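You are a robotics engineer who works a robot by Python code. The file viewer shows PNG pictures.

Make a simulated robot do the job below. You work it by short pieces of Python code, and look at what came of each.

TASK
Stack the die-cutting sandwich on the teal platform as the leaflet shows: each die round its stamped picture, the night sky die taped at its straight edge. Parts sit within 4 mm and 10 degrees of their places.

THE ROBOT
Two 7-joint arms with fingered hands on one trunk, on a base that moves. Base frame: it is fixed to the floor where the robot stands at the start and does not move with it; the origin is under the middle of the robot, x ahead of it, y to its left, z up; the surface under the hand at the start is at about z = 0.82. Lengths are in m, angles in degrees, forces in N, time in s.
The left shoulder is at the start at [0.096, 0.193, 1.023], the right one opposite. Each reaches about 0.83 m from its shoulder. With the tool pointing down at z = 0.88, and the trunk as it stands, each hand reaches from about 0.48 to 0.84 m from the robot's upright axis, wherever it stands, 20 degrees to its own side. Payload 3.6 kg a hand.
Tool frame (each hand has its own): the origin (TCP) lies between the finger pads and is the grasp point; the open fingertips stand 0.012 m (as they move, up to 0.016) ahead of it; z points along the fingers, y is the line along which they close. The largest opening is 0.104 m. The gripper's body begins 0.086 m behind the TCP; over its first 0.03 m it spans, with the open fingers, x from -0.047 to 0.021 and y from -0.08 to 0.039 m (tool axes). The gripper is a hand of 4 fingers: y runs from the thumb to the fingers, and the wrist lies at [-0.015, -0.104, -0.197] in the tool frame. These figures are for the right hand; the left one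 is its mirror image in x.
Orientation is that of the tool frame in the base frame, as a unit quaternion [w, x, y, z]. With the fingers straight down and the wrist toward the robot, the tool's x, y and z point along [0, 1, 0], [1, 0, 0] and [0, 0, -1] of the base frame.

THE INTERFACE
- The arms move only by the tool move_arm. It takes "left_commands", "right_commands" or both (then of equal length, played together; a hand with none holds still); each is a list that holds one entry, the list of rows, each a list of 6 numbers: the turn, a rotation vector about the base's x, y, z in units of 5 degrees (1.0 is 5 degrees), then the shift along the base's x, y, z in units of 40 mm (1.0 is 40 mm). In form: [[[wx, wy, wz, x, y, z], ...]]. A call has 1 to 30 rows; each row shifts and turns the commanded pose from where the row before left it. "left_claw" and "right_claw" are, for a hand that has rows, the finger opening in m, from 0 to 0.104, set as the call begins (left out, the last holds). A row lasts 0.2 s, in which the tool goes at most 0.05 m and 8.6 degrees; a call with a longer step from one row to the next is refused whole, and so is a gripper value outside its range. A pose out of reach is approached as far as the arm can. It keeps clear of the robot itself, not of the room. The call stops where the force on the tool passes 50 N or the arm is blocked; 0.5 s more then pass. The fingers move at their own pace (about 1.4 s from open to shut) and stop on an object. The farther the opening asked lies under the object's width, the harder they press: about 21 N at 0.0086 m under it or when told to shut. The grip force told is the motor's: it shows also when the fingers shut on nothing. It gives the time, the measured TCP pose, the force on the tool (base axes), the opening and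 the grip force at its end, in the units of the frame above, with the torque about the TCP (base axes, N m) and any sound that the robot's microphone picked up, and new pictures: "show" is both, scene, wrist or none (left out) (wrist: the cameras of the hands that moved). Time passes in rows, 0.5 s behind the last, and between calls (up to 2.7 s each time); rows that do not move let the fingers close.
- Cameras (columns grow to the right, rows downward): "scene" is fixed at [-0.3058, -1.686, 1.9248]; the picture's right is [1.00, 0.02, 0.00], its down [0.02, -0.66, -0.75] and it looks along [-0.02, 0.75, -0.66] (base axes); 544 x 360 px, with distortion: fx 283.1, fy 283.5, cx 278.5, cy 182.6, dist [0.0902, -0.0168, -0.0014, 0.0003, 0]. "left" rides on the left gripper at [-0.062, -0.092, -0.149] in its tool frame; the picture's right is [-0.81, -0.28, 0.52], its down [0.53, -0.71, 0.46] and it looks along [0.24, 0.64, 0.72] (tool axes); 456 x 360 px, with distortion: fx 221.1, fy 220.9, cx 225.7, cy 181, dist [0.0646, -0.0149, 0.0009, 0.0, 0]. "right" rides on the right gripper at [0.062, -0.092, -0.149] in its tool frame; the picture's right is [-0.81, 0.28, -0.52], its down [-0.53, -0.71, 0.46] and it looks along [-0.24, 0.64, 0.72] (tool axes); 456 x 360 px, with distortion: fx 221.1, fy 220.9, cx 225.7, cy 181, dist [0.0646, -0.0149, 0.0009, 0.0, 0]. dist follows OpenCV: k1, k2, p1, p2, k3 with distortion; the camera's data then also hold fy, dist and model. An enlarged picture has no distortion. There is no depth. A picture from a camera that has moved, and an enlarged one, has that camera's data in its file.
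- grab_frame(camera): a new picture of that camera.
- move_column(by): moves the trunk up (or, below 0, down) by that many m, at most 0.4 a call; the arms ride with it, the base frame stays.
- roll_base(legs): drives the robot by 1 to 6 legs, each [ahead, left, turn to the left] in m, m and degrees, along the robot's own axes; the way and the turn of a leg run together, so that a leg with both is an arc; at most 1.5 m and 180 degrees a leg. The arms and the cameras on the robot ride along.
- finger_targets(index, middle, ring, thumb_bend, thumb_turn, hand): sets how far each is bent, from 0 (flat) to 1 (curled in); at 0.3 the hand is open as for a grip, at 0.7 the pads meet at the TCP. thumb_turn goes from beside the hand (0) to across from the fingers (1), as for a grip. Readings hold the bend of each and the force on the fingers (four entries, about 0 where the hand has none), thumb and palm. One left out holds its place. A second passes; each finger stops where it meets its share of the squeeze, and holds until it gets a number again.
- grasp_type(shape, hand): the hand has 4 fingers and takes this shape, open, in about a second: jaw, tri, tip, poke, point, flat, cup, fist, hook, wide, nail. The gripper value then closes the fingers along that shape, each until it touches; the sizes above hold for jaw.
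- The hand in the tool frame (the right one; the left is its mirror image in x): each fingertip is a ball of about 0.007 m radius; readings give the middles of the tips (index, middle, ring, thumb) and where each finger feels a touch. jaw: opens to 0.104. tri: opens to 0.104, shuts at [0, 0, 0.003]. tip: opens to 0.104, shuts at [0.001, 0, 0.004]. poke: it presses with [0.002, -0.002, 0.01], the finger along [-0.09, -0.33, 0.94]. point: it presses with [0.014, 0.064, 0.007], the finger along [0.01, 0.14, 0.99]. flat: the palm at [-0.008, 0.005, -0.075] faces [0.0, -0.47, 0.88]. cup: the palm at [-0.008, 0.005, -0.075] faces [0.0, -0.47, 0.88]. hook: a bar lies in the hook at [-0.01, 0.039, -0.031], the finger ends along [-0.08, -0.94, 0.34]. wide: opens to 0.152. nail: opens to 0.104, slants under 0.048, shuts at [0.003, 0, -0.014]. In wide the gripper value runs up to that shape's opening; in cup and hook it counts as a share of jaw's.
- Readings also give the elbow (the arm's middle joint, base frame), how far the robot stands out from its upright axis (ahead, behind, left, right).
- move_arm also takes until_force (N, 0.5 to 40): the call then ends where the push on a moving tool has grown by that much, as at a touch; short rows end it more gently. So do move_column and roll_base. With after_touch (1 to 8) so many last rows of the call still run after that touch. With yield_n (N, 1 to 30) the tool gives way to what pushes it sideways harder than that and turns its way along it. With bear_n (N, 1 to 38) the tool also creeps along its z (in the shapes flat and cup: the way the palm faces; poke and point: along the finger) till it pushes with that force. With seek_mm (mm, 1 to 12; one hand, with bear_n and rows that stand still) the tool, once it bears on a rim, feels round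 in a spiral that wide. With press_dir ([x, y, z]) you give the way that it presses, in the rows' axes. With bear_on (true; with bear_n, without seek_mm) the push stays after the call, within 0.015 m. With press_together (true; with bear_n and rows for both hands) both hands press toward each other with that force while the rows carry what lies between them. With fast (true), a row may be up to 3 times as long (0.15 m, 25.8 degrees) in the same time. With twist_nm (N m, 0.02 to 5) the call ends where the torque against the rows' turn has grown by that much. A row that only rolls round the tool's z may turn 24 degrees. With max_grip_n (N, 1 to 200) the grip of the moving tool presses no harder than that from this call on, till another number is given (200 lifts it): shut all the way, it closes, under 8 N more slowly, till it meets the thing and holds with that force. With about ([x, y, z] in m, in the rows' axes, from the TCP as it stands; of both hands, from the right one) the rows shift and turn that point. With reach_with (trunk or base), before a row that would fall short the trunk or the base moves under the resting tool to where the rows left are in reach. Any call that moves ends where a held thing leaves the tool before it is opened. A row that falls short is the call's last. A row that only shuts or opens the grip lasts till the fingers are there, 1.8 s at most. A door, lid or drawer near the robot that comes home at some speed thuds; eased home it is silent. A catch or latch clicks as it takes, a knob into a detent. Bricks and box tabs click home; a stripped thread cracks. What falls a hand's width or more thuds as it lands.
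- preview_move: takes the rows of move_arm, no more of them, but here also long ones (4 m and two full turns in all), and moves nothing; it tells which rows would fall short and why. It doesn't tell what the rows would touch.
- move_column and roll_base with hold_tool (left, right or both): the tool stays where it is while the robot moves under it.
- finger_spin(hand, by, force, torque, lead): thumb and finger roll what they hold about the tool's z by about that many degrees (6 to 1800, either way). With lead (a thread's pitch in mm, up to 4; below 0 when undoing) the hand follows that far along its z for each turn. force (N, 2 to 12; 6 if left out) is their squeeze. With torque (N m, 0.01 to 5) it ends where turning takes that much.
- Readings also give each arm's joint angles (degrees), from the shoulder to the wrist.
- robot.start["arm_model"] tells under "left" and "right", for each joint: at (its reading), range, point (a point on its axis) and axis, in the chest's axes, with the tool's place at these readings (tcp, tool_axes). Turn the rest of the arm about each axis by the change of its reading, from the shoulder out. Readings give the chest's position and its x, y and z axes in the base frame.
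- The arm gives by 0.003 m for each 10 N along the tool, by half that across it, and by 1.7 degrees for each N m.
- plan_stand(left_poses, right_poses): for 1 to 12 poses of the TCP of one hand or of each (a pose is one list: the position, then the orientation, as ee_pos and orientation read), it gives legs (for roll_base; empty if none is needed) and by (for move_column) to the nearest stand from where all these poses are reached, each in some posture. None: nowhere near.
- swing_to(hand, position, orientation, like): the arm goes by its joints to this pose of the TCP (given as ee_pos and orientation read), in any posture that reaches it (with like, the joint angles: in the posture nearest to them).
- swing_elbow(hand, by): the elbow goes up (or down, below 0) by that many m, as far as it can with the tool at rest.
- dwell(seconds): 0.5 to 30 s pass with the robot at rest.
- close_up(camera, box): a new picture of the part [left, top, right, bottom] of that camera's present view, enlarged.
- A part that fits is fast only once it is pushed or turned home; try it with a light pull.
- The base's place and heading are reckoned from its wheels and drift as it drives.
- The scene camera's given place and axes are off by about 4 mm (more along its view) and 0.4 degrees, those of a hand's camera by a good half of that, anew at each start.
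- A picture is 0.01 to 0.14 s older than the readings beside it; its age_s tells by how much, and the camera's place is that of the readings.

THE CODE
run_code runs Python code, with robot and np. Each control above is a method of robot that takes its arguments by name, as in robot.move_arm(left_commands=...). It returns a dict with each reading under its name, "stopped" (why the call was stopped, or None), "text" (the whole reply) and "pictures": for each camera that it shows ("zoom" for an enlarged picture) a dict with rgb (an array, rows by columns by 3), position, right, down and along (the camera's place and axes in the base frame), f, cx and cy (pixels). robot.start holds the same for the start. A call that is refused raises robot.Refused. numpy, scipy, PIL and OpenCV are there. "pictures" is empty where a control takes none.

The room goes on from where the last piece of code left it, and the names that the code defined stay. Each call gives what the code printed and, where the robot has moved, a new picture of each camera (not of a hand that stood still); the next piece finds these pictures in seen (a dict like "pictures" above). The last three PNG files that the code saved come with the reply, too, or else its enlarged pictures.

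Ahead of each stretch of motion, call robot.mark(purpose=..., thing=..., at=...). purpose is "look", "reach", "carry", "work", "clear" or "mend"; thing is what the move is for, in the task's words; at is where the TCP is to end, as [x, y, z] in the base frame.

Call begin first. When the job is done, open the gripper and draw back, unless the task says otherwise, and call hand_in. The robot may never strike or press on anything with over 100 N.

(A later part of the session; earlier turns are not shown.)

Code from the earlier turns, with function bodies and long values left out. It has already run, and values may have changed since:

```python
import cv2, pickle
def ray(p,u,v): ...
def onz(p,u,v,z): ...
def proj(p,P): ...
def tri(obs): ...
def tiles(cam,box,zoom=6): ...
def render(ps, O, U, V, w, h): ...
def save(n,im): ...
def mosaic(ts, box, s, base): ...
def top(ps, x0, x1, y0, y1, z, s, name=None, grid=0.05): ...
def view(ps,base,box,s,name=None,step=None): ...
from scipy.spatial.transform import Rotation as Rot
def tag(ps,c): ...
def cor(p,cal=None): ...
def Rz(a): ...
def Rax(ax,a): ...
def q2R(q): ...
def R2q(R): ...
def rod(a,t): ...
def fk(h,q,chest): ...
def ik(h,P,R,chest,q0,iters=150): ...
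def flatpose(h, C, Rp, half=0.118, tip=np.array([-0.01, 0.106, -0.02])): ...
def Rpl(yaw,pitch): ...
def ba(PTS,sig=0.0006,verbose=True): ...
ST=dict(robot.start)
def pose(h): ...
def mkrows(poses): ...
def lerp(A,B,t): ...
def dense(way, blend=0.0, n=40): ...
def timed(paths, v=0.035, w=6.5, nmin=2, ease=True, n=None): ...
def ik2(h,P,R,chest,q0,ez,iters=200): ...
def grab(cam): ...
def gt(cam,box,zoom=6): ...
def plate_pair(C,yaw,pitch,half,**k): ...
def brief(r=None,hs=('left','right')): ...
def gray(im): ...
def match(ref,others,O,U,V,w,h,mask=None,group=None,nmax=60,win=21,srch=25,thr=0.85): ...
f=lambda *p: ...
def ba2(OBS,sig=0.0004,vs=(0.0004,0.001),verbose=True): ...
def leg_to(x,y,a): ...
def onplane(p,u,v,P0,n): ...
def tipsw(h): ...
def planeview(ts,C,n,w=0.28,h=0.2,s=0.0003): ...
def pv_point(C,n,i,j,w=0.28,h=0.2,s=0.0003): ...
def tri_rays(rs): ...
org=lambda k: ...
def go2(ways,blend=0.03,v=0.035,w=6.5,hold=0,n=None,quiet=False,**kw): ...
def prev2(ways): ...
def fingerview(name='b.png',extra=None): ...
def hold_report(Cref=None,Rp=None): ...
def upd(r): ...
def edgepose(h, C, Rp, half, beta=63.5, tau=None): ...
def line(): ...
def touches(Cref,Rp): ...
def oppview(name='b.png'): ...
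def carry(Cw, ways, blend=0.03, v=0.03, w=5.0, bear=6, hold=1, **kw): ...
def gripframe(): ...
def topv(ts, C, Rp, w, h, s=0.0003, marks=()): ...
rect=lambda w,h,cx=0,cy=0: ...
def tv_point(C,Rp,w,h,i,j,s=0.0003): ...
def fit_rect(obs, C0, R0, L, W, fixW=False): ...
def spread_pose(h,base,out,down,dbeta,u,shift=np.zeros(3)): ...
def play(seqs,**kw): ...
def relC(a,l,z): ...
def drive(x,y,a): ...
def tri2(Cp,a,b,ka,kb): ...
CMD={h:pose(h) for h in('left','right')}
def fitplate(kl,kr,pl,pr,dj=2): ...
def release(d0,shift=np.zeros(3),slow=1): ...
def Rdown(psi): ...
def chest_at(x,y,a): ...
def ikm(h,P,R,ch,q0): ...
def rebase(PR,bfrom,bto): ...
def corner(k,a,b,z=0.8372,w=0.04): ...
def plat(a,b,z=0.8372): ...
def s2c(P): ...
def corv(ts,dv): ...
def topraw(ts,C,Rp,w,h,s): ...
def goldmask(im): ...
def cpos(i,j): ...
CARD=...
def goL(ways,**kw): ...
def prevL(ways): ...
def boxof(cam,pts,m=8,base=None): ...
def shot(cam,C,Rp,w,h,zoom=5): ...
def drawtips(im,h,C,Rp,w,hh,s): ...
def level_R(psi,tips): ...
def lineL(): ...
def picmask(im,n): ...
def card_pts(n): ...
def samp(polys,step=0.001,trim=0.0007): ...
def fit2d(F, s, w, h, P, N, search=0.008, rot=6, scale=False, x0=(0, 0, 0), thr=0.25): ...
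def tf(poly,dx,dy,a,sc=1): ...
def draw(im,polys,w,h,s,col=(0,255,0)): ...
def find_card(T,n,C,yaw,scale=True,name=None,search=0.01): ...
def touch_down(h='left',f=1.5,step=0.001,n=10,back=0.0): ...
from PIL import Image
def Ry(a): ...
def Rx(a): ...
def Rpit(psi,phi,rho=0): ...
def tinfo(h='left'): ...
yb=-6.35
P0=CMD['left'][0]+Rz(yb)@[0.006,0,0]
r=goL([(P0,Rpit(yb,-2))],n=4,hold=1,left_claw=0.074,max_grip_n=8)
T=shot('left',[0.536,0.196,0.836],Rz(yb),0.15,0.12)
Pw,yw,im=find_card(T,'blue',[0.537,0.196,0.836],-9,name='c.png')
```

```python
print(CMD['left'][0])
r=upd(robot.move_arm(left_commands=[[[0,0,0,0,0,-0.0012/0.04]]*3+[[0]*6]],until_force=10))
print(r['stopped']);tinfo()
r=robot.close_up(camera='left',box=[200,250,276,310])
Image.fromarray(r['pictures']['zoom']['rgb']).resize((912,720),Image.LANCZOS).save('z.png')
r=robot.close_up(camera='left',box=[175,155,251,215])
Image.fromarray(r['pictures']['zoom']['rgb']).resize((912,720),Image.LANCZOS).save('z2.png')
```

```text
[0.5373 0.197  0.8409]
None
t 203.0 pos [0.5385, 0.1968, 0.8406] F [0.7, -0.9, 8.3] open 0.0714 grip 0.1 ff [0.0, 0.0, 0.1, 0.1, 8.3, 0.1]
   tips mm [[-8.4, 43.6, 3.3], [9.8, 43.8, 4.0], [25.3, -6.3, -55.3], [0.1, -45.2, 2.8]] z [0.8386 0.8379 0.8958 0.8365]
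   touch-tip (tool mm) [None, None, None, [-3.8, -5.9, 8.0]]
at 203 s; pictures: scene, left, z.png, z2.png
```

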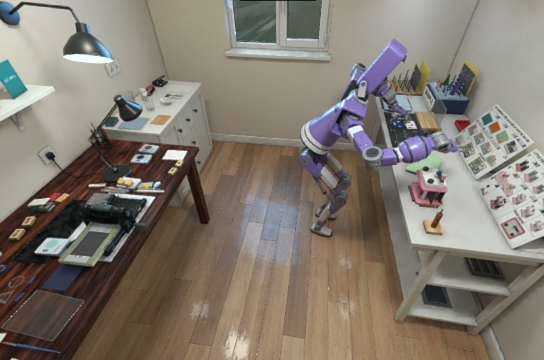

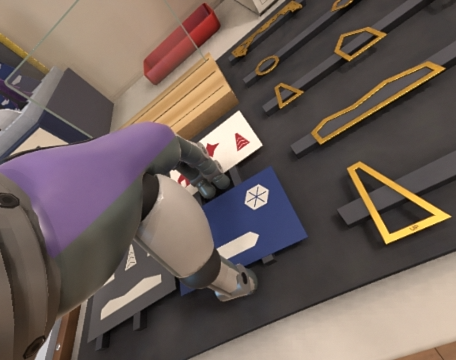

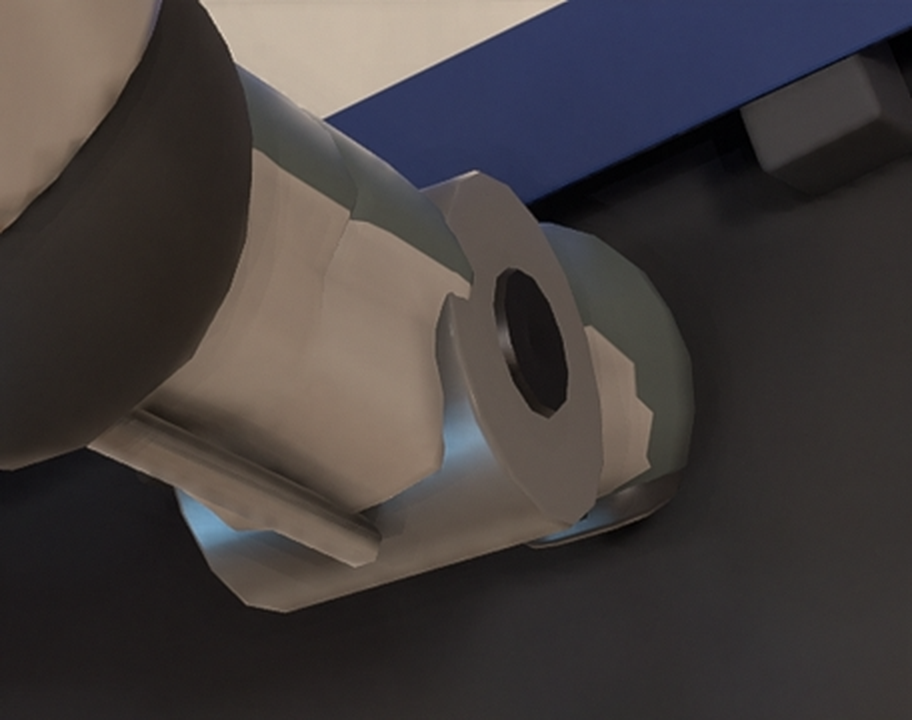

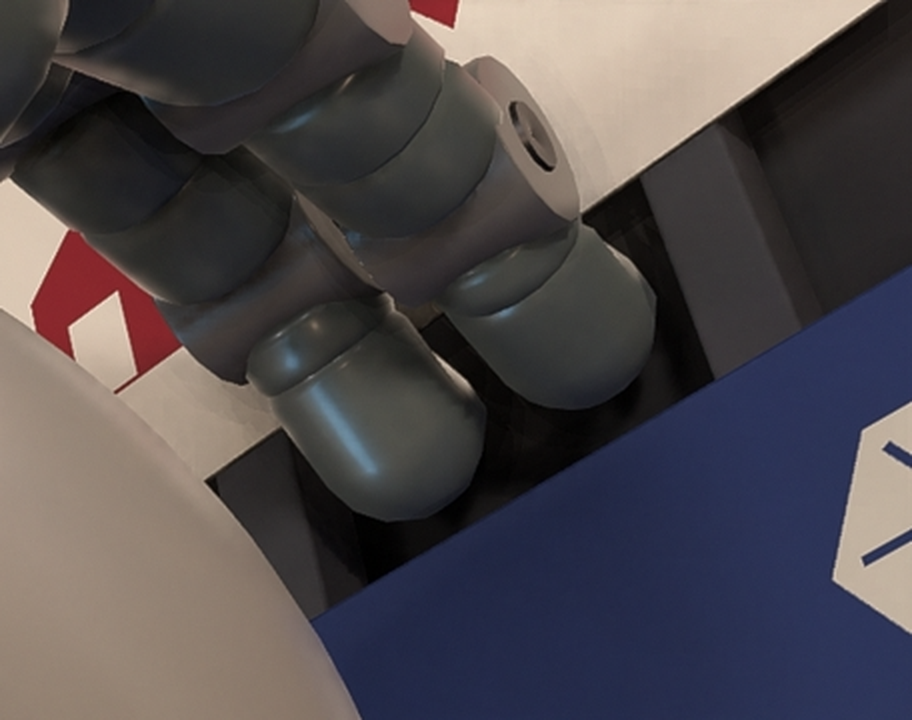

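```python
Cb=Pw.copy();ybl=yw
P1=np.array([Cb[0],Cb[1],0.853])
robot.mark(purpose='mend',thing='blue card',at=list(map(float,P1)))
CMD['left']=(CMD['left'][0]-[0,0,0.0036],CMD['left'][1])
r=goL([(P1,Rpit(ybl,0))],n=3,hold=0)
r=upd(robot.grasp_type(shape='nail',hand='left'));tinfo()
print(r['text'])
```

```text
left rows 3 err mm [ 0.1  0.7 -1. ] deg [-0.19 -0.31  0.08]
t 205.0 pos [0.5366, 0.1979, 0.8522] F [0.3, 0.3, -0.6] open 0.099 grip 0.0 ff [0.1, 0.0, 0.0, 0.0, 0.0, 0.0]
   tips mm [[-0.2, 58.5, 3.4], [8.8, -4.1, -42.6], [25.3, -6.3, -55.3], [0.3, -58.7, 1.0]] z [0.8491 0.8948 0.9074 0.8509]
   touch-tip (tool mm) [None, None, None, None]
clock: 205.0
left_ee_pos: [0.5366, 0.1979, 0.8522]
left_orientation: [0.003, 0.761, 0.649, 0.001]
left_contact_force: [0.3, 0.3, -0.6]
left_wrist_torque: [-0.04, -0.01, 0.04]
left_opening: 0.099
left_finger_force: 0.0
left_shape: nail
left_bend: [0.31, 0.9, 0.95, 0.34, 0.98]
left_finger forces: [0.1, 0.0, 0.0, 0.0, 0.0, 0.0]
left_fingertips: [[-0.0002, 0.0585, 0.0034], [0.0088, -0.0041, -0.0426], [0.0253, -0.0063, -0.0553], [0.0003, -0.0587, 0.001]]
left_joint angles: [100.5, 106.7, -89.6, 135.0, 48.3, -45.7, 55.7]
left_elbow: [0.2304, 0.4089, 1.1424]
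right_ee_pos: [0.5154, -0.4487, 1.0249]
right_orientation: [-0.087, 0.574, 0.796, 0.171]
right_contact_force: [0.7, -1.0, -0.2]
right_wrist_torque: [-0.03, -0.01, -0.03]
right_opening: 0.0001
right_finger_force: 0.0
right_shape: flat
right_bend: [0.0, 0.0, 0.0, 0.32, 0.0]
right_finger forces: [0.2, 0.1, 0.0, 0.0, 0.0, 0.0]
right_fingertips: [[0.0118, 0.0961, -0.0238], [-0.0121, 0.1055, -0.0195], [-0.033, 0.0982, -0.0235], [0.041, 0.0575, -0.0469]]
right_joint angles: [104.7, 65.4, -55.6, 94.1, 108.6, -65.0, -4.8]
right_elbow: [0.1358, -0.5735, 1.0954]
trunk travel left (down, up): [-0.353, 0.183]
robot x, y, heading: [0.0607, -0.0574, -17.2]
stands out: [0.664, 0.272, 0.563, 0.537]
chest position: [0.1188, -0.0792, 1.1306]
chest axes: [[0.8137, -0.2568, -0.5215], [0.3009, 0.9536, 0.0], [0.4973, -0.1569, 0.8533]]
at 205 s; pictures: scene, left
```

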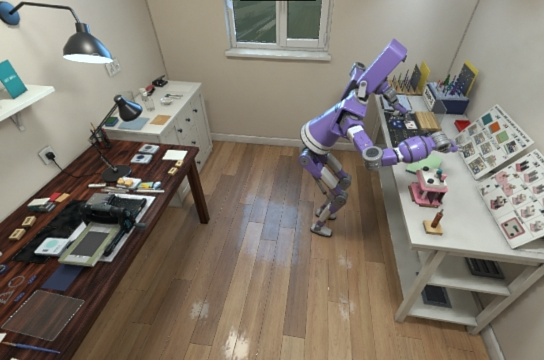

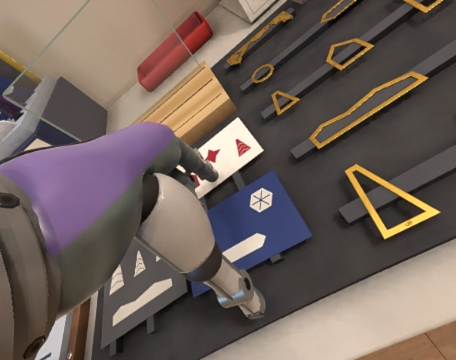

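```python
r=upd(robot.move_arm(left_commands=[[[0]*6]*2],left_claw=0.058));tinfo();print(ST['left_bend'])
r=robot.close_up(camera='left',box=[170,150,300,310])
Image.fromarray(r['pictures']['zoom']['rgb']).save('z.png');print(r['pictures']['zoom']['rgb'].shape)
T=gt('left',[170,140,290,310],6)
pc=cor(T[0]);print(pc['position'])
```

```text
t 206.3 pos [0.5366, 0.1979, 0.8522] F [0.0, -0.3, -0.3] open 0.0584 grip 0.1 ff [0.0, 0.0, 0.1, 0.0, 0.0, 0.0]
   tips mm [[-0.2, 36.3, -6.3], [9.2, -4.3, -47.1], [24.6, -6.5, -56.4], [0.5, -36.9, -6.9]] z [0.8587 0.8993 0.9085 0.8589]
   touch-tip (tool mm) [None, None, None, None]
[0.52, 0.93, 0.95, 0.38, 1.0]
(360, 456, 3)
[0.437  0.1492 0.9982]
at 206 s; pictures: scene, left, z.png
```

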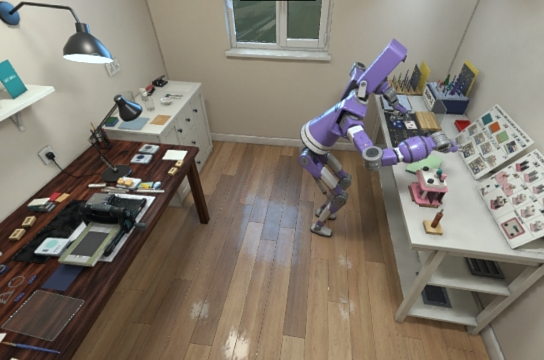

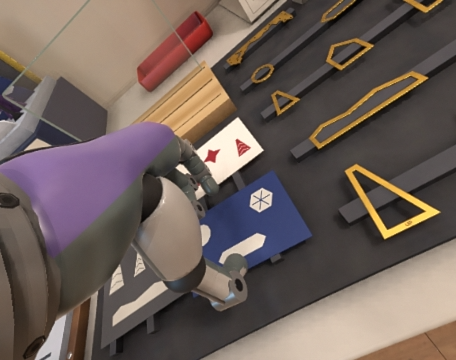

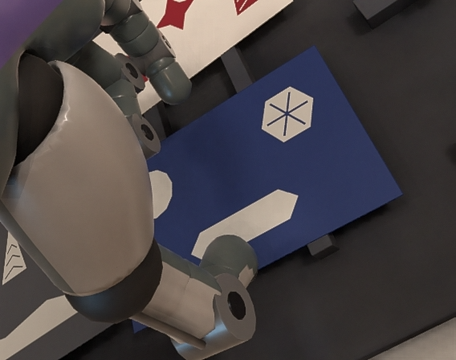

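```python
def toolray(p,u,v,h='left'):
    p=cor(p);P,R=pose(h)
    d=np.array(p['along'])+np.array(p['right'])*(u-p['cx'])/p['f']+np.array(p['down'])*(v-p['cy'])/p['f']
    return (np.array(p['position'])-P)@R,d@R
def zoom(cam,box):
    p=robot.close_up(camera=cam,box=box)['pictures']['zoom'];p['cam']=cam;return p
p=zoom('left',[200,250,276,310]);Image.fromarray(p['rgb']).resize((912,720),Image.LANCZOS).save('z.png')
o,d=toolray(p,532/2,340/2)
for x in(-0.009,-0.011,-0.013): print(x,np.round((o+d*(x-o[0])/d[0])*1000,1))
p2=zoom('left',[175,140,251,200]);Image.fromarray(p2['rgb']).resize((912,720),Image.LANCZOS).save('z2.png')
```

```text
-0.009 [ -9.  -48.8 -18.6]
-0.011 [-11.  -50.3 -23.2]
-0.013 [-13.  -51.8 -27.9]
at 206 s; pictures: z.png, z2.png
```

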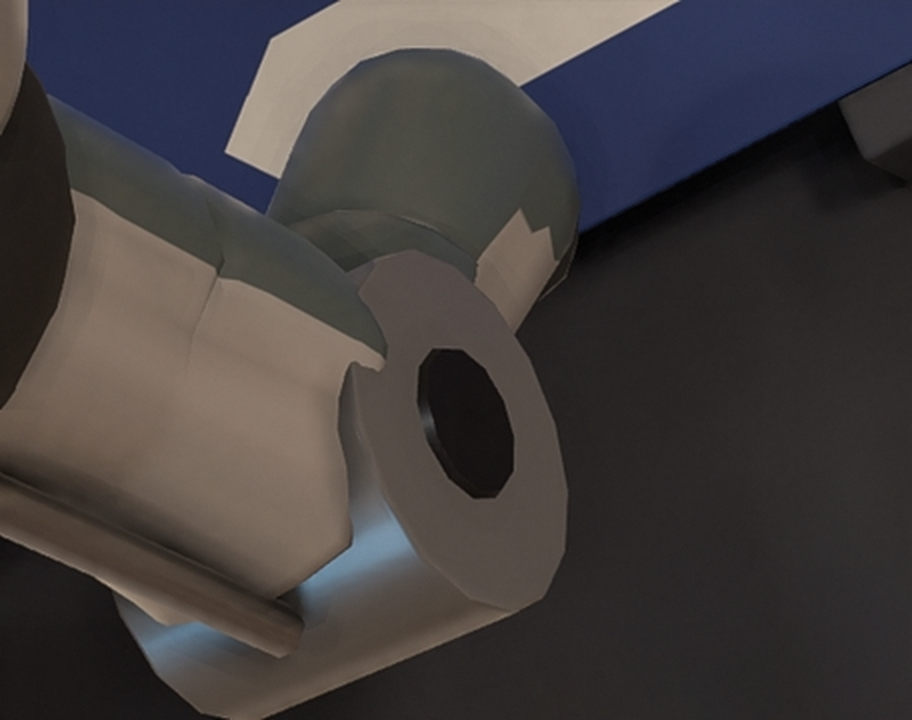

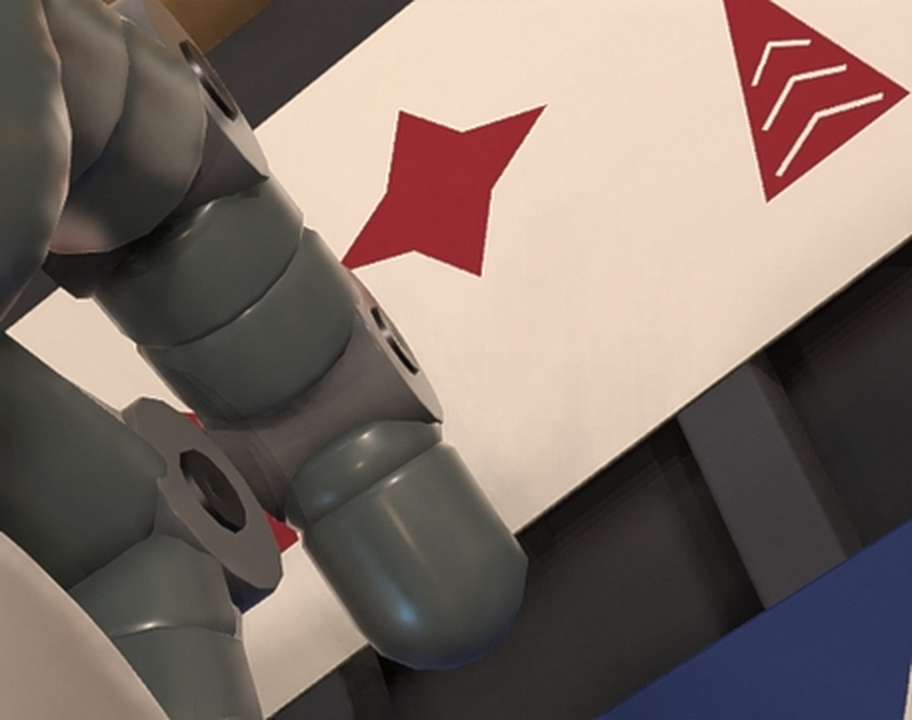

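```python
tp=np.array(ST['left_fingertips'])
o,d=toolray(p,466/2,422/2)
for x in(-0.009,-0.010,-0.011,-0.012,-0.013):
    q=(o+d*(x-o[0])/d[0]);v=tp[3]-q;print('thumb',np.round(q*1000,1),'len %.1f slant %.1f'%(np.hypot(v[1],v[2])*1000,np.degrees(np.arctan2(v[1],v[2]))))
o,d=toolray(p2,393/2,340/2)
for x in(-0.007,-0.008,-0.009,-0.010,-0.011):
    q=(o+d*(x-o[0])/d[0]);v=tp[0]-q;print('index',np.round(q*1000,1),'len %.1f slant %.1f'%(np.hypot(v[1],v[2])*1000,np.degrees(np.arctan2(-v[1],v[2]))))
def proj_tool(p,pt,h='left'):
    p=cor(p);P,R=pose(h);w=P+R@pt-p['position']
    return np.array([p['cx']+p['f']*w@p['right']/(w@p['along']),p['cy']+p['f']*w@p['down']/(w@p['along'])]),p['f']/(w@p['along'])
for pp,t,nm in((p,tp[3],'z.png'),(p2,tp[0],'z2.png')):
    im=np.array(Image.fromarray(pp['rgb']).resize((912,720),Image.LANCZOS));c,sc=proj_tool(pp,t)
    for rr in(0.007,0.008): cv2.circle(im,(int(c[0]*2),int(c[1]*2)),int(rr*sc*2),(255,0,255),1,cv2.LINE_AA)
    Image.fromarray(im).save(nm)
T=shot('left',Cb,Rz(ybl),0.15,0.12)
Pw,yw,im=find_card(T,'blue',Cb,ybl)
drawtips(im,'left',Cb,Rz(ybl),0.158,0.118,0.0002);save('c.png',im)
P,R=pose('left');print('card in tool',np.round((Pw-P)@R*1000,1))
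```

```text
thumb [ -9.  -54.  -28.8] len 27.7 slant 38.0
thumb [-10.  -54.6 -30.9] len 29.8 slant 36.5
thumb [-11.  -55.3 -33. ] len 31.9 slant 35.1
thumb [-12.  -55.9 -35.1] len 34.1 slant 34.0
thumb [-13.  -56.6 -37.3] len 36.2 slant 32.9
index [ -7.   50.3 -15.9] len 17.0 slant 55.6
index [ -8.   47.9 -18.2] len 16.6 slant 44.3
index [ -9.   45.4 -20.5] len 16.9 slant 32.8
index [-10.   43.  -22.8] len 17.8 slant 22.1
index [-11.   40.5 -25. ] len 19.2 slant 12.7
blue found [0.5374 0.1981 0.8365] yaw -9.11 scale 0.9964 good 0.70
card in tool [ 0.3  0.6 15.7]
at 206 s; pictures: z.png, z2.png, c.png
```

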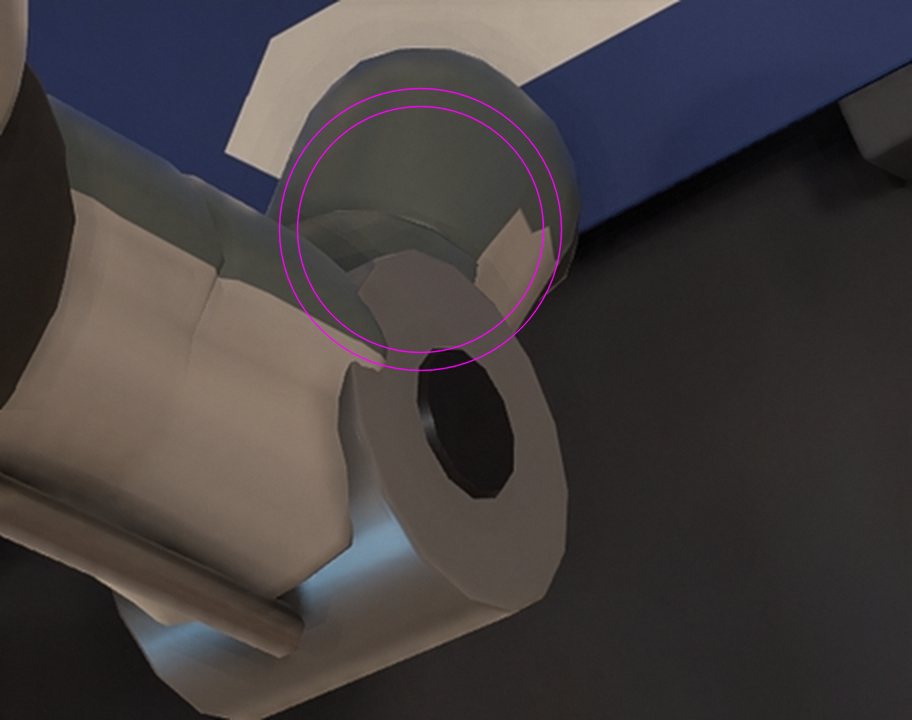

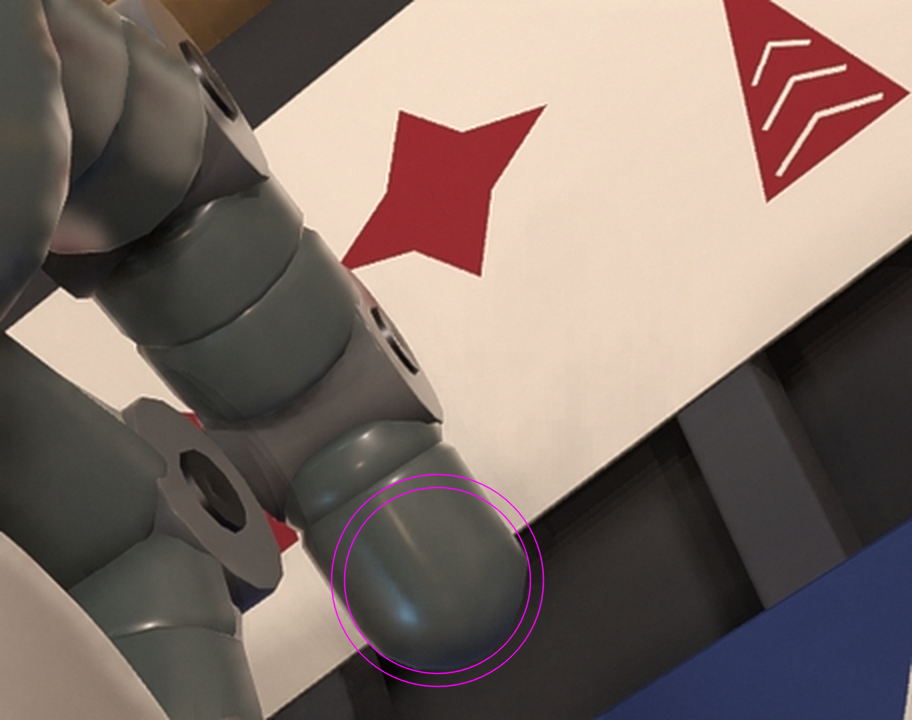

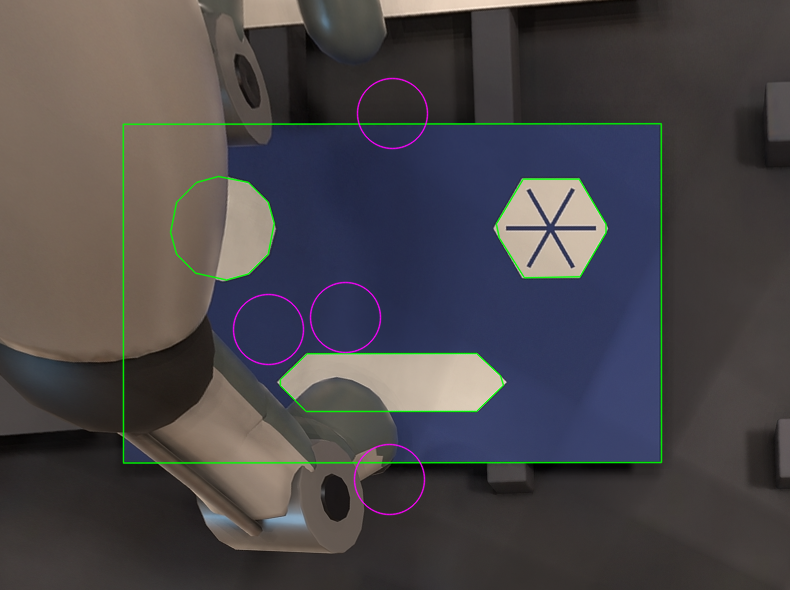

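```python
def shiftcmd(h,dw):
    CMD[h]=(CMD[h][0]+np.array(dw),CMD[h][1])
P,R=pose('left')
Pn=CMD['left'][0]+R@[0.0,0.0011,0]+[0,0,-0.013]
robot.mark(purpose='reach',thing='blue card',at=[float(Pn[0]),float(Pn[1]),0.835])
r=goL([(Pn,CMD['left'][1])],n=2,left_claw=0.0548,max_grip_n=3);tinfo()
touch_down('left',f=3.5,step=0.001,n=9);tinfo()
T=shot('left',Cb,Rz(ybl),0.15,0.12)
Pw,yw,im=find_card(T,'blue',Cb,ybl)
drawtips(im,'left',Cb,Rz(ybl),0.158,0.118,0.0002);save('c.png',im)
P,R=pose('left');print('card in tool',np.round((Pw-P)@R*1000,1))
```

```text
left rows 2 err mm [ 1.2  0.8 -0.3] deg [-0.11 -0.4   0.25]
t 207.2 pos [0.5388, 0.198, 0.8397] F [-1.0, -0.7, 0.4] open 0.0581 grip 3.2 ff [0.0, 0.0, 0.0, 0.0, 0.1, 0.1]
   tips mm [[0.3, 33.2, -5.8], [9.6, -3.6, -50.9], [25.2, -7.5, -58.9], [0.0, -33.0, -7.4]] z [0.8457 0.8906 0.8985 0.8469]
   touch-tip (tool mm) [None, None, None, None]
['a touch in row 7; it went on from row 10'] [0.5407, 0.1982, 0.8357] [0.5, 0.4, 3.8]
t 209.5 pos [0.5407, 0.1982, 0.8357] F [0.5, 0.4, 3.8] open 0.0546 grip 0.0 ff [0.0, 0.0, 0.0, 0.1, 3.2, 0.0]
   tips mm [[-0.2, 33.3, -8.9], [9.1, -4.7, -46.2], [25.1, -7.5, -55.6], [-0.8, -34.8, -10.2]] z [0.8447 0.8819 0.8912 0.8457]
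   touch-tip (tool mm) [None, None, None, [4.3, 2.8, 8.7]]
blue found [0.537  0.1982 0.8374] yaw -9.17 scale 1.0021 good 0.63
card in tool [-0.6 -3.7 -1.7]
at 210 s; pictures: scene, left, c.png
```

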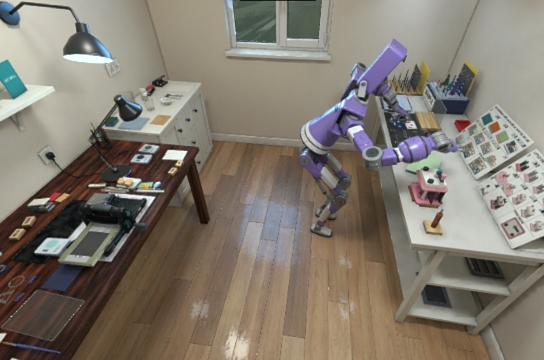

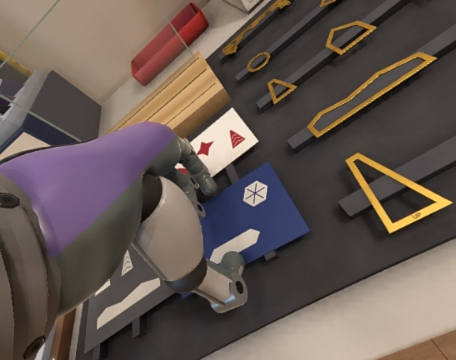

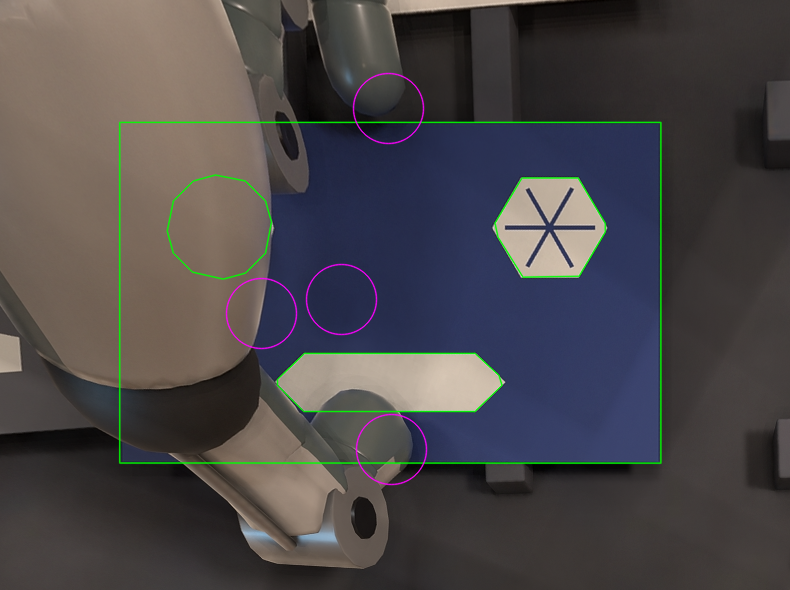

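```python
tp=np.array(ST['left_fingertips'])
p=zoom('left',[200,250,276,310]);p2=zoom('left',[175,150,251,210])
for pp,t,nm in((p,tp[3],'z.png'),(p2,tp[0],'z2.png')):
    im=np.array(Image.fromarray(pp['rgb']).resize((912,720),Image.LANCZOS));c,sc=proj_tool(pp,t)
    for rr in(0.007,): cv2.circle(im,(int(c[0]*2),int(c[1]*2)),int(rr*sc*2),(255,0,255),1,cv2.LINE_AA)
    if nm=='z.png':
        c,sc=proj_tool(pp,np.array(ST['left_touch'][3]));cv2.circle(im,(int(c[0]*2),int(c[1]*2)),5,(0,255,0),1,cv2.LINE_AA)
    Image.fromarray(im).save(nm)
print(ST['left_touch'],ST['left_bend'],ST['left_wrist_torque'],CMD['left'][0])
```

```text
[None, None, None, [0.0035, -0.032, -0.0015]] [0.55, 0.93, 0.95, 0.38, 1.0] [0.04, 0.12, 0.01] [0.5407 0.1982 0.8357]
at 210 s; pictures: z.png, z2.png
```

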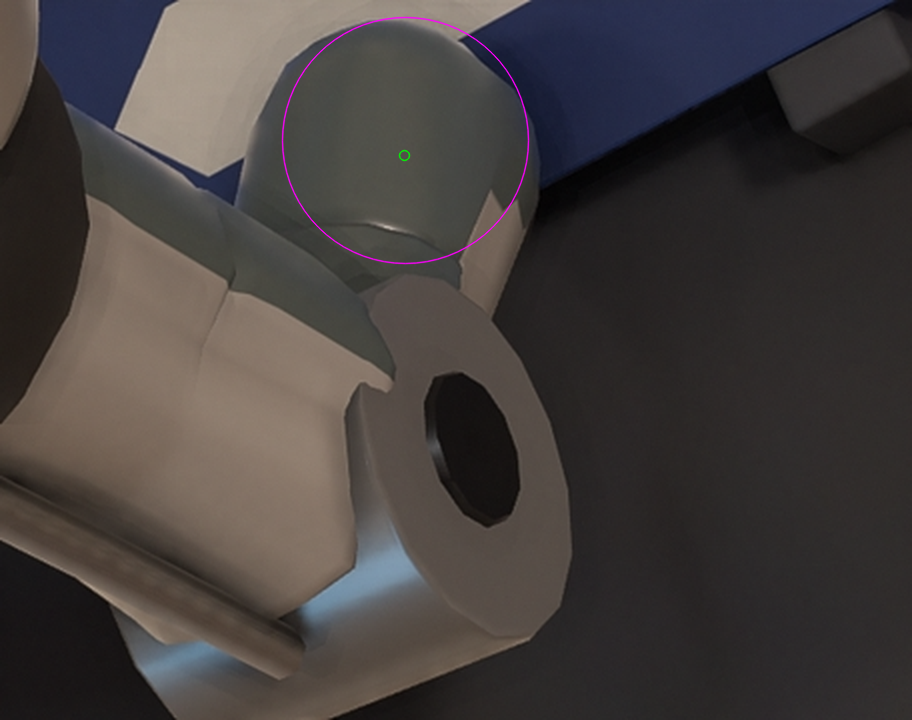

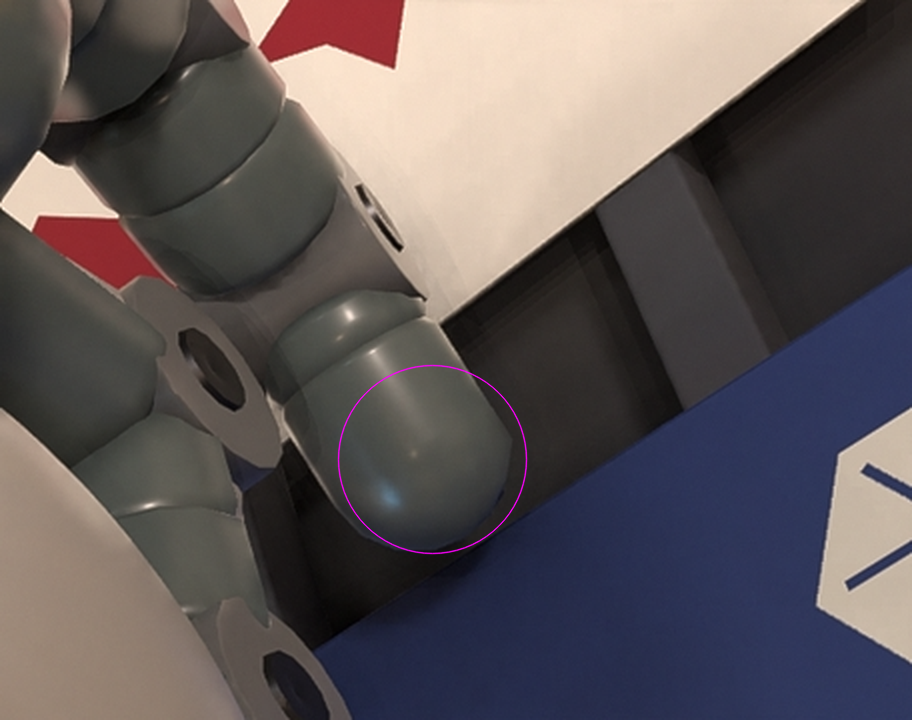

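```python
def rel(h,dws,**kw):
    rows=[[0,0,0]+list(np.array(d)/0.04) for d in dws]
    r=upd(robot.move_arm(**{h+'_commands':[rows]},**kw));shiftcmd(h,np.sum(dws,0))
    if r['stopped']: print('STOPPED',r['stopped'])
    return r
def card_tool(n,C,yaw,name='c.png',h='left',search=0.01):
    c=CARD[n];T=shot(h,C,Rz(yaw),c['w']+0.04,c['h']+0.05)
    Pw,yw,im=find_card(T,n,C,yaw,search=search)
    drawtips(im,h,np.array(C),Rz(yaw),c['w']+0.05,c['h']+0.05,0.0002);save(name,im)
    P,R=pose(h);print('card in tool',np.round((Pw-P)@R*1000,1),'yaw rel %.1f'%(yw-np.degrees(np.arctan2(R[1,1],R[0,1]))));return Pw,yw
P,R=pose('left')
robot.mark(purpose='mend',thing='blue card',at=[0.538,0.198,0.836])
rel('left',[np.array([0,0,0.0045])+R@[0,-0.0025,0]])
rel('left',[[0,0,0]],left_claw=0.0605);tinfo()
Pw,yw=card_tool('blue',Cb,ybl)
p=zoom('left',[200,250,276,310]);tp=np.array(ST['left_fingertips'])
im=np.array(Image.fromarray(p['rgb']).resize((912,720),Image.LANCZOS));c,sc=proj_tool(p,tp[3]);cv2.circle(im,(int(c[0]*2),int(c[1]*2)),int(0.007*sc*2),(255,0,255),1,cv2.LINE_AA);Image.fromarray(im).save('z.png')
```

```text
t 210.7 pos [0.5369, 0.1973, 0.8393] F [-0.6, 0.4, -0.1] open 0.0594 grip 0.0 ff [0.0, 0.0, 0.0, 0.0, 0.0, 0.1]
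   tips mm [[-0.4, 36.9, -5.0], [9.1, -4.7, -46.2], [25.1, -7.5, -55.6], [-0.4, -38.0, -6.3]] z [0.8445 0.8855 0.8948 0.8454]
   touch-tip (tool mm) [None, None, None, None]
blue found [0.5365 0.1968 0.8372] yaw -9.12 scale 1.0005 good 0.70
card in tool [-0.5 -0.4  2.1] yaw rel -0.0
at 211 s; pictures: scene, left, c.png, z.png
```

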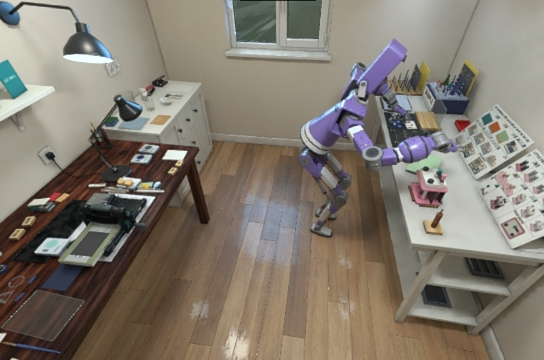

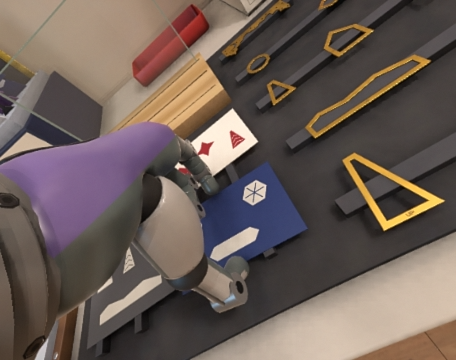

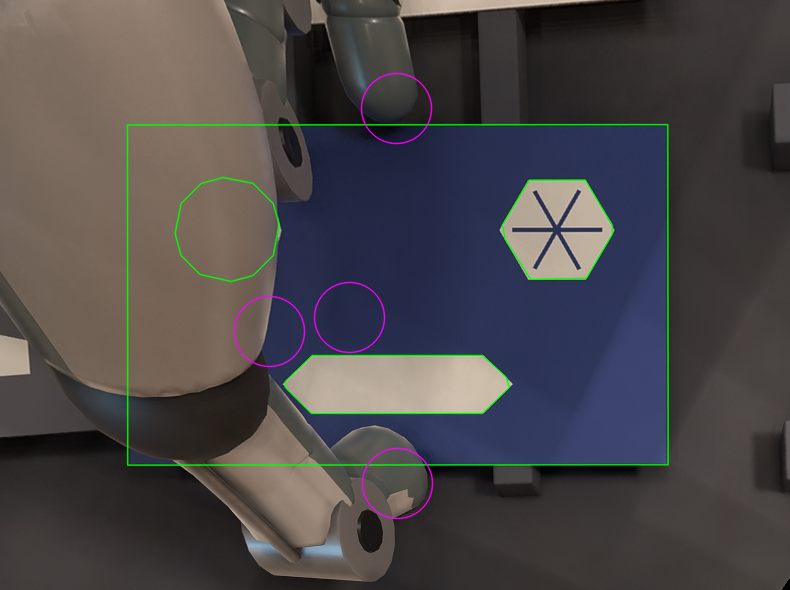

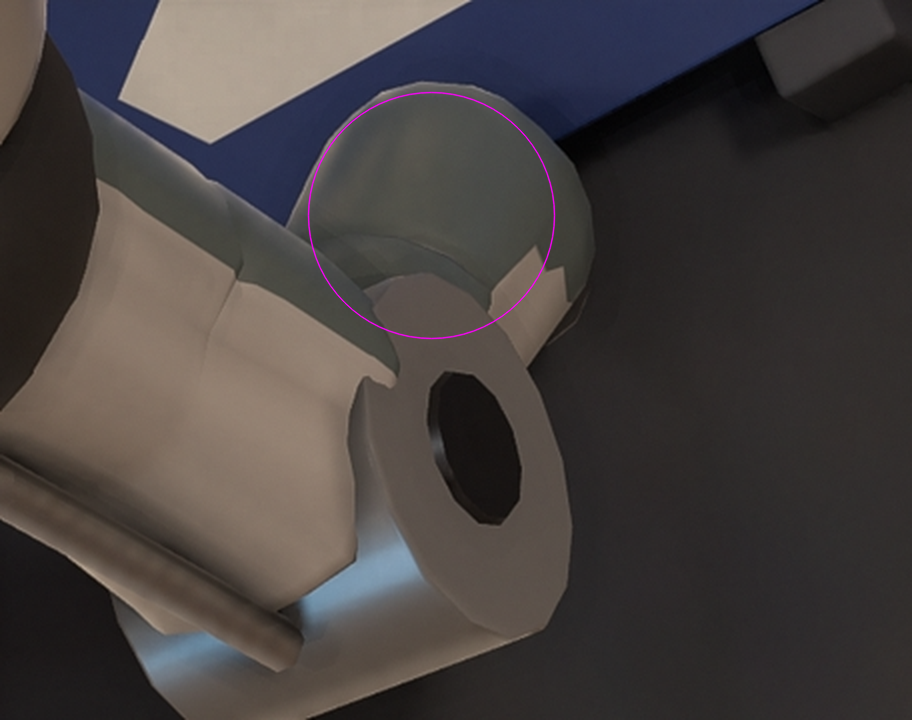

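```python
robot.mark(purpose='reach',thing='blue card',at=[0.537,0.197,0.836])
rel('left',[[0,0,-0.0016]]*2);tinfo()
Pw,yw=card_tool('blue',Cb,ybl)
```

```text
t 211.4 pos [0.5367, 0.1969, 0.8376] F [-0.2, -0.3, 0.4] open 0.0599 grip 0.0 ff [0.3, 0.0, 0.0, 0.0, 0.5, 0.1]
   tips mm [[-0.4, 36.9, -5.0], [9.1, -4.7, -46.2], [25.1, -7.5, -55.6], [-0.4, -38.0, -6.3]] z [0.8428 0.8838 0.8931 0.8437]
   touch-tip (tool mm) [[0.4, -2.8, 5.7], None, None, [0.6, 4.4, 6.2]]
blue found [0.537  0.1981 0.837 ] yaw -9.01 scale 0.9992 good 0.70
card in tool [1.3 0.1 0.6] yaw rel 0.1
at 211 s; pictures: scene, c.png
```

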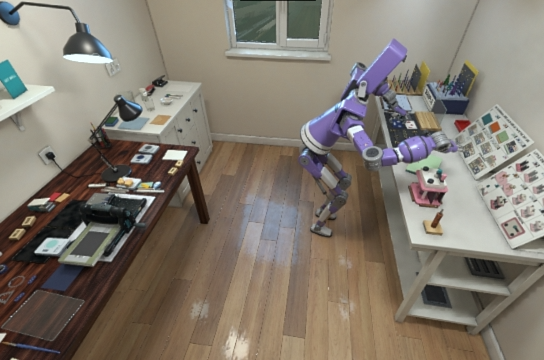

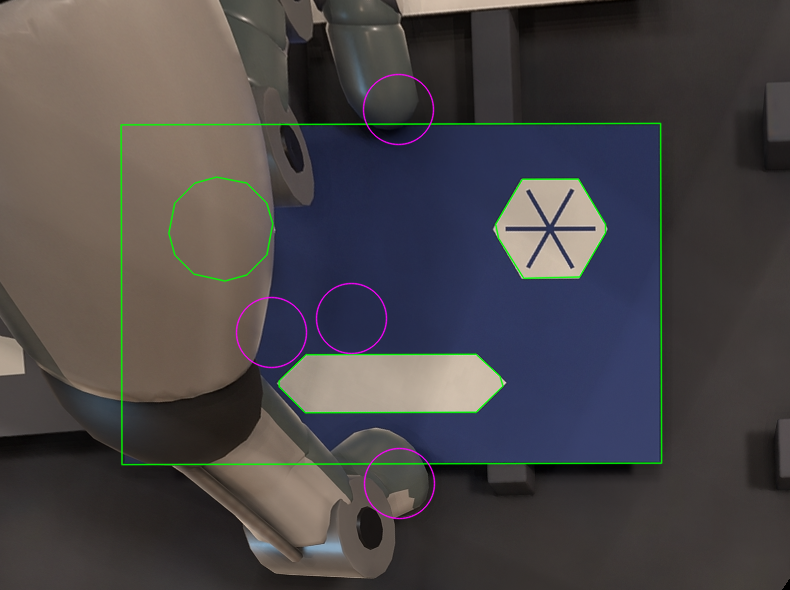

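```python
robot.mark(purpose='reach',thing='blue card',at=[0.537,0.197,0.835])
rel('left',[[0,0,-0.0015]]);tinfo()
rel('left',[[0,0,-0.001],[0,0,0],[0,0,0],[0,0,0]],left_claw=0.050,max_grip_n=3);tinfo()
Pw,yw=card_tool('blue',Cb,ybl)
```

```text
t 212.1 pos [0.5366, 0.197, 0.8372] F [0.3, 0.1, 2.2] open 0.0599 grip 0.3 ff [0.9, 0.0, 0.0, 0.1, 0.8, 0.0]
   tips mm [[-0.4, 36.9, -5.0], [9.1, -4.7, -46.2], [25.1, -7.5, -55.6], [0.1, -39.2, -6.8]] z [0.8425 0.8833 0.8927 0.8437]
   touch-tip (tool mm) [[0.5, -3.1, 5.2], None, None, [-0.5, 5.3, 7.4]]
t 213.0 pos [0.5351, 0.1983, 0.8376] F [0.5, -1.5, 5.0] open 0.0592 grip 2.7 ff [4.7, 0.1, 0.0, 0.1, 1.9, 0.1]
   tips mm [[-0.4, 34.8, -4.1], [8.7, -4.5, -52.5], [25.0, -6.5, -60.7], [0.1, -35.6, -5.9]] z [0.8421 0.89   0.8981 0.8431]
   touch-tip (tool mm) [[1.2, 0.8, 4.8], None, None, [-0.4, 2.5, 6.1]]
blue found [0.5376 0.1975 0.837 ] yaw -9.23 scale 0.9993 good 0.69
card in tool [-0.4  2.6  0.6] yaw rel -0.3
at 213 s; pictures: scene, c.png
```

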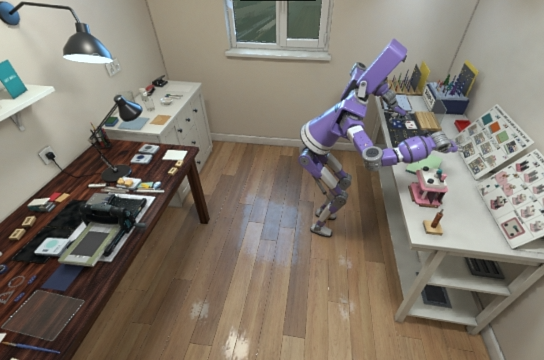

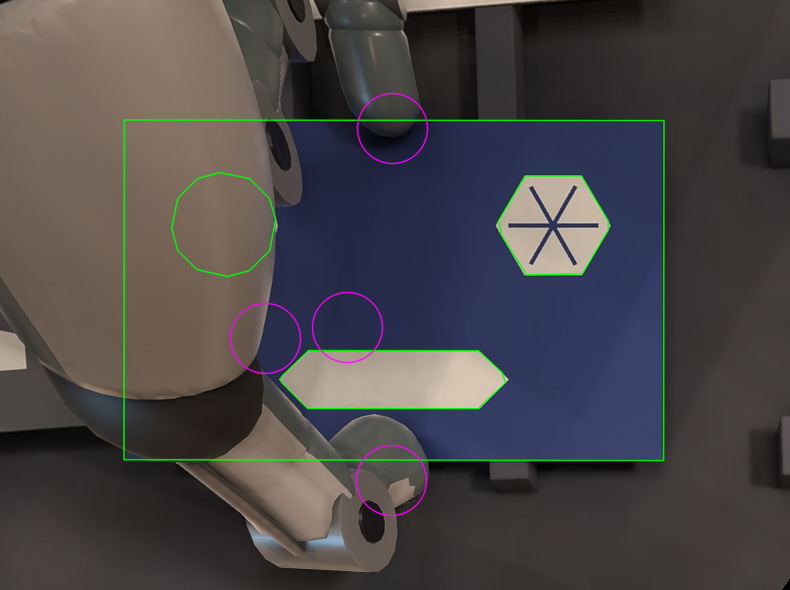

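```python
rel('left',[[0,0,0.001]]+[[0,0,0]]*6,left_claw=0.045,max_grip_n=5);tinfo()
Pw,yw=card_tool('blue',Cb,ybl)
p=zoom('left',[200,245,276,305]);tp=np.array(ST['left_fingertips'])
im=np.array(Image.fromarray(p['rgb']).resize((912,720),Image.LANCZOS));c,sc=proj_tool(p,tp[3]);cv2.circle(im,(int(c[0]*2),int(c[1]*2)),int(0.007*sc*2),(255,0,255),1,cv2.LINE_AA);Image.fromarray(im).save('z.png')
```

```text
t 214.5 pos [0.5353, 0.1981, 0.8373] F [0.9, 1.3, 4.4] open 0.058 grip 5.6 ff [6.0, 0.0, 0.1, 0.1, 5.6, 0.0]
   tips mm [[-0.1, 35.3, -5.6], [9.5, -3.0, -56.9], [25.2, -5.2, -64.2], [0.2, -35.5, -7.1]] z [0.843  0.8942 0.9014 0.8443]
   touch-tip (tool mm) [[2.6, -0.9, 5.4], None, None, [-1.3, 1.3, 6.9]]
blue found [0.5357 0.1985 0.8372] yaw -9.28 scale 1.0004 good 0.65
card in tool [0.5 0.4 0.1] yaw rel -0.4
at 215 s; pictures: scene, c.png, z.png
```

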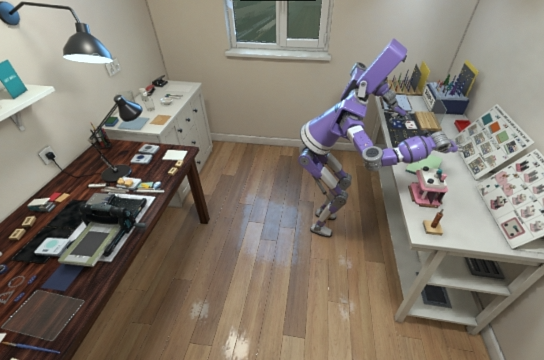

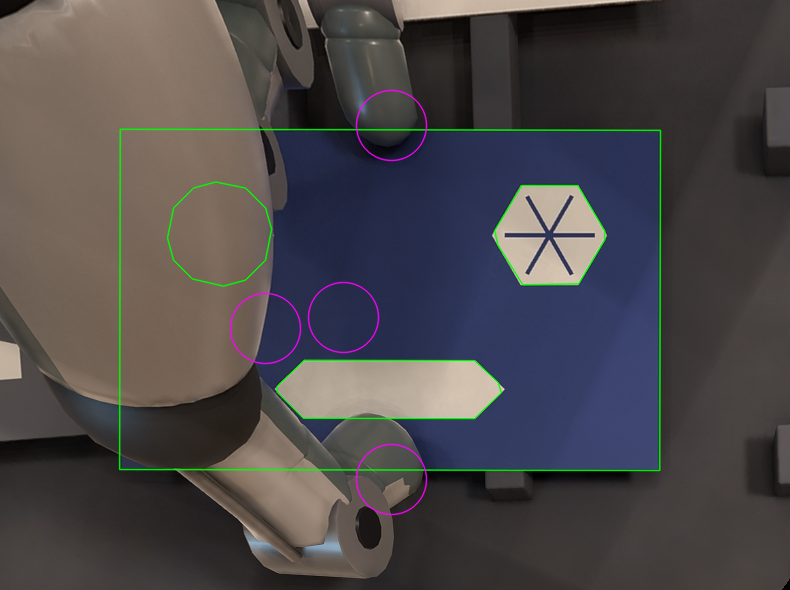

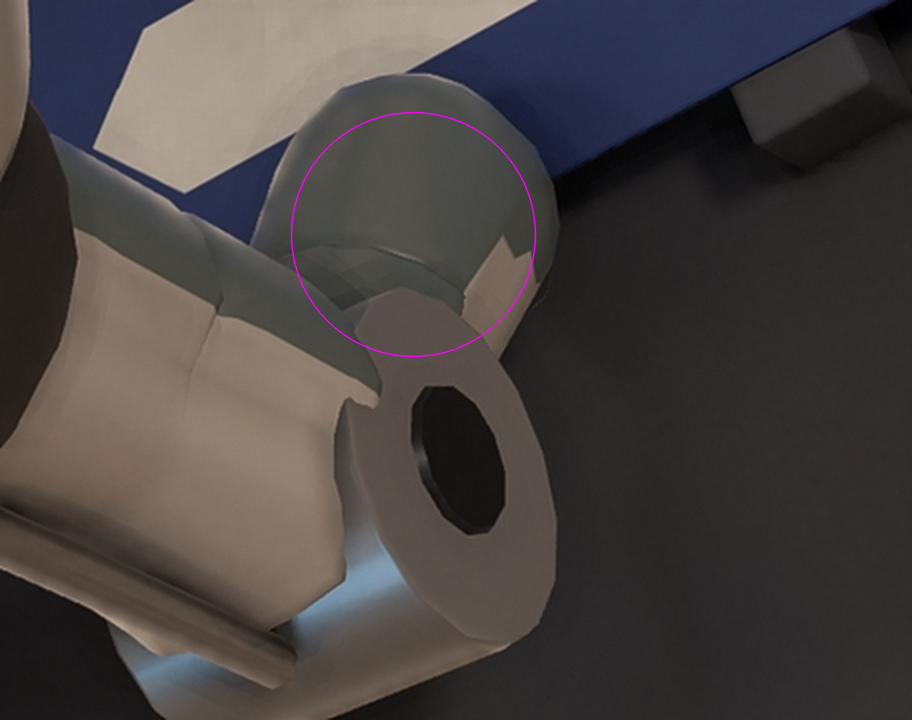

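```python
robot.mark(purpose='carry',thing='blue card',at=[0.5355,0.198,0.848])
rel('left',[[0,0,0.003],[0,0,0.005],[0,0,0.005]]+[[0,0,0]]*2);tinfo()
P,R=pose('left')
Pw,yw=card_tool('blue',P+R@[0.0005,0.0004,0.0001],ybl)
```

```text
t 215.6 pos [0.5351, 0.1987, 0.847] F [0.5, 0.6, -0.4] open 0.0581 grip 4.7 ff [6.0, 0.0, 0.0, 0.1, 5.3, 0.0]
   tips mm [[0.2, 33.8, -6.2], [9.5, -3.0, -56.9], [25.2, -5.2, -64.2], [0.2, -35.5, -7.1]] z [0.8534 0.9038 0.9111 0.8539]
   touch-tip (tool mm) [[1.9, -0.7, 5.9], None, None, [-3.6, 1.3, 8.2]]
blue found [0.5348 0.1988 0.8479] yaw -9.39 scale 1.0069 good 0.62
card in tool [-0.  -0.3 -0.9] yaw rel -0.5
at 216 s; pictures: scene, left, c.png
```

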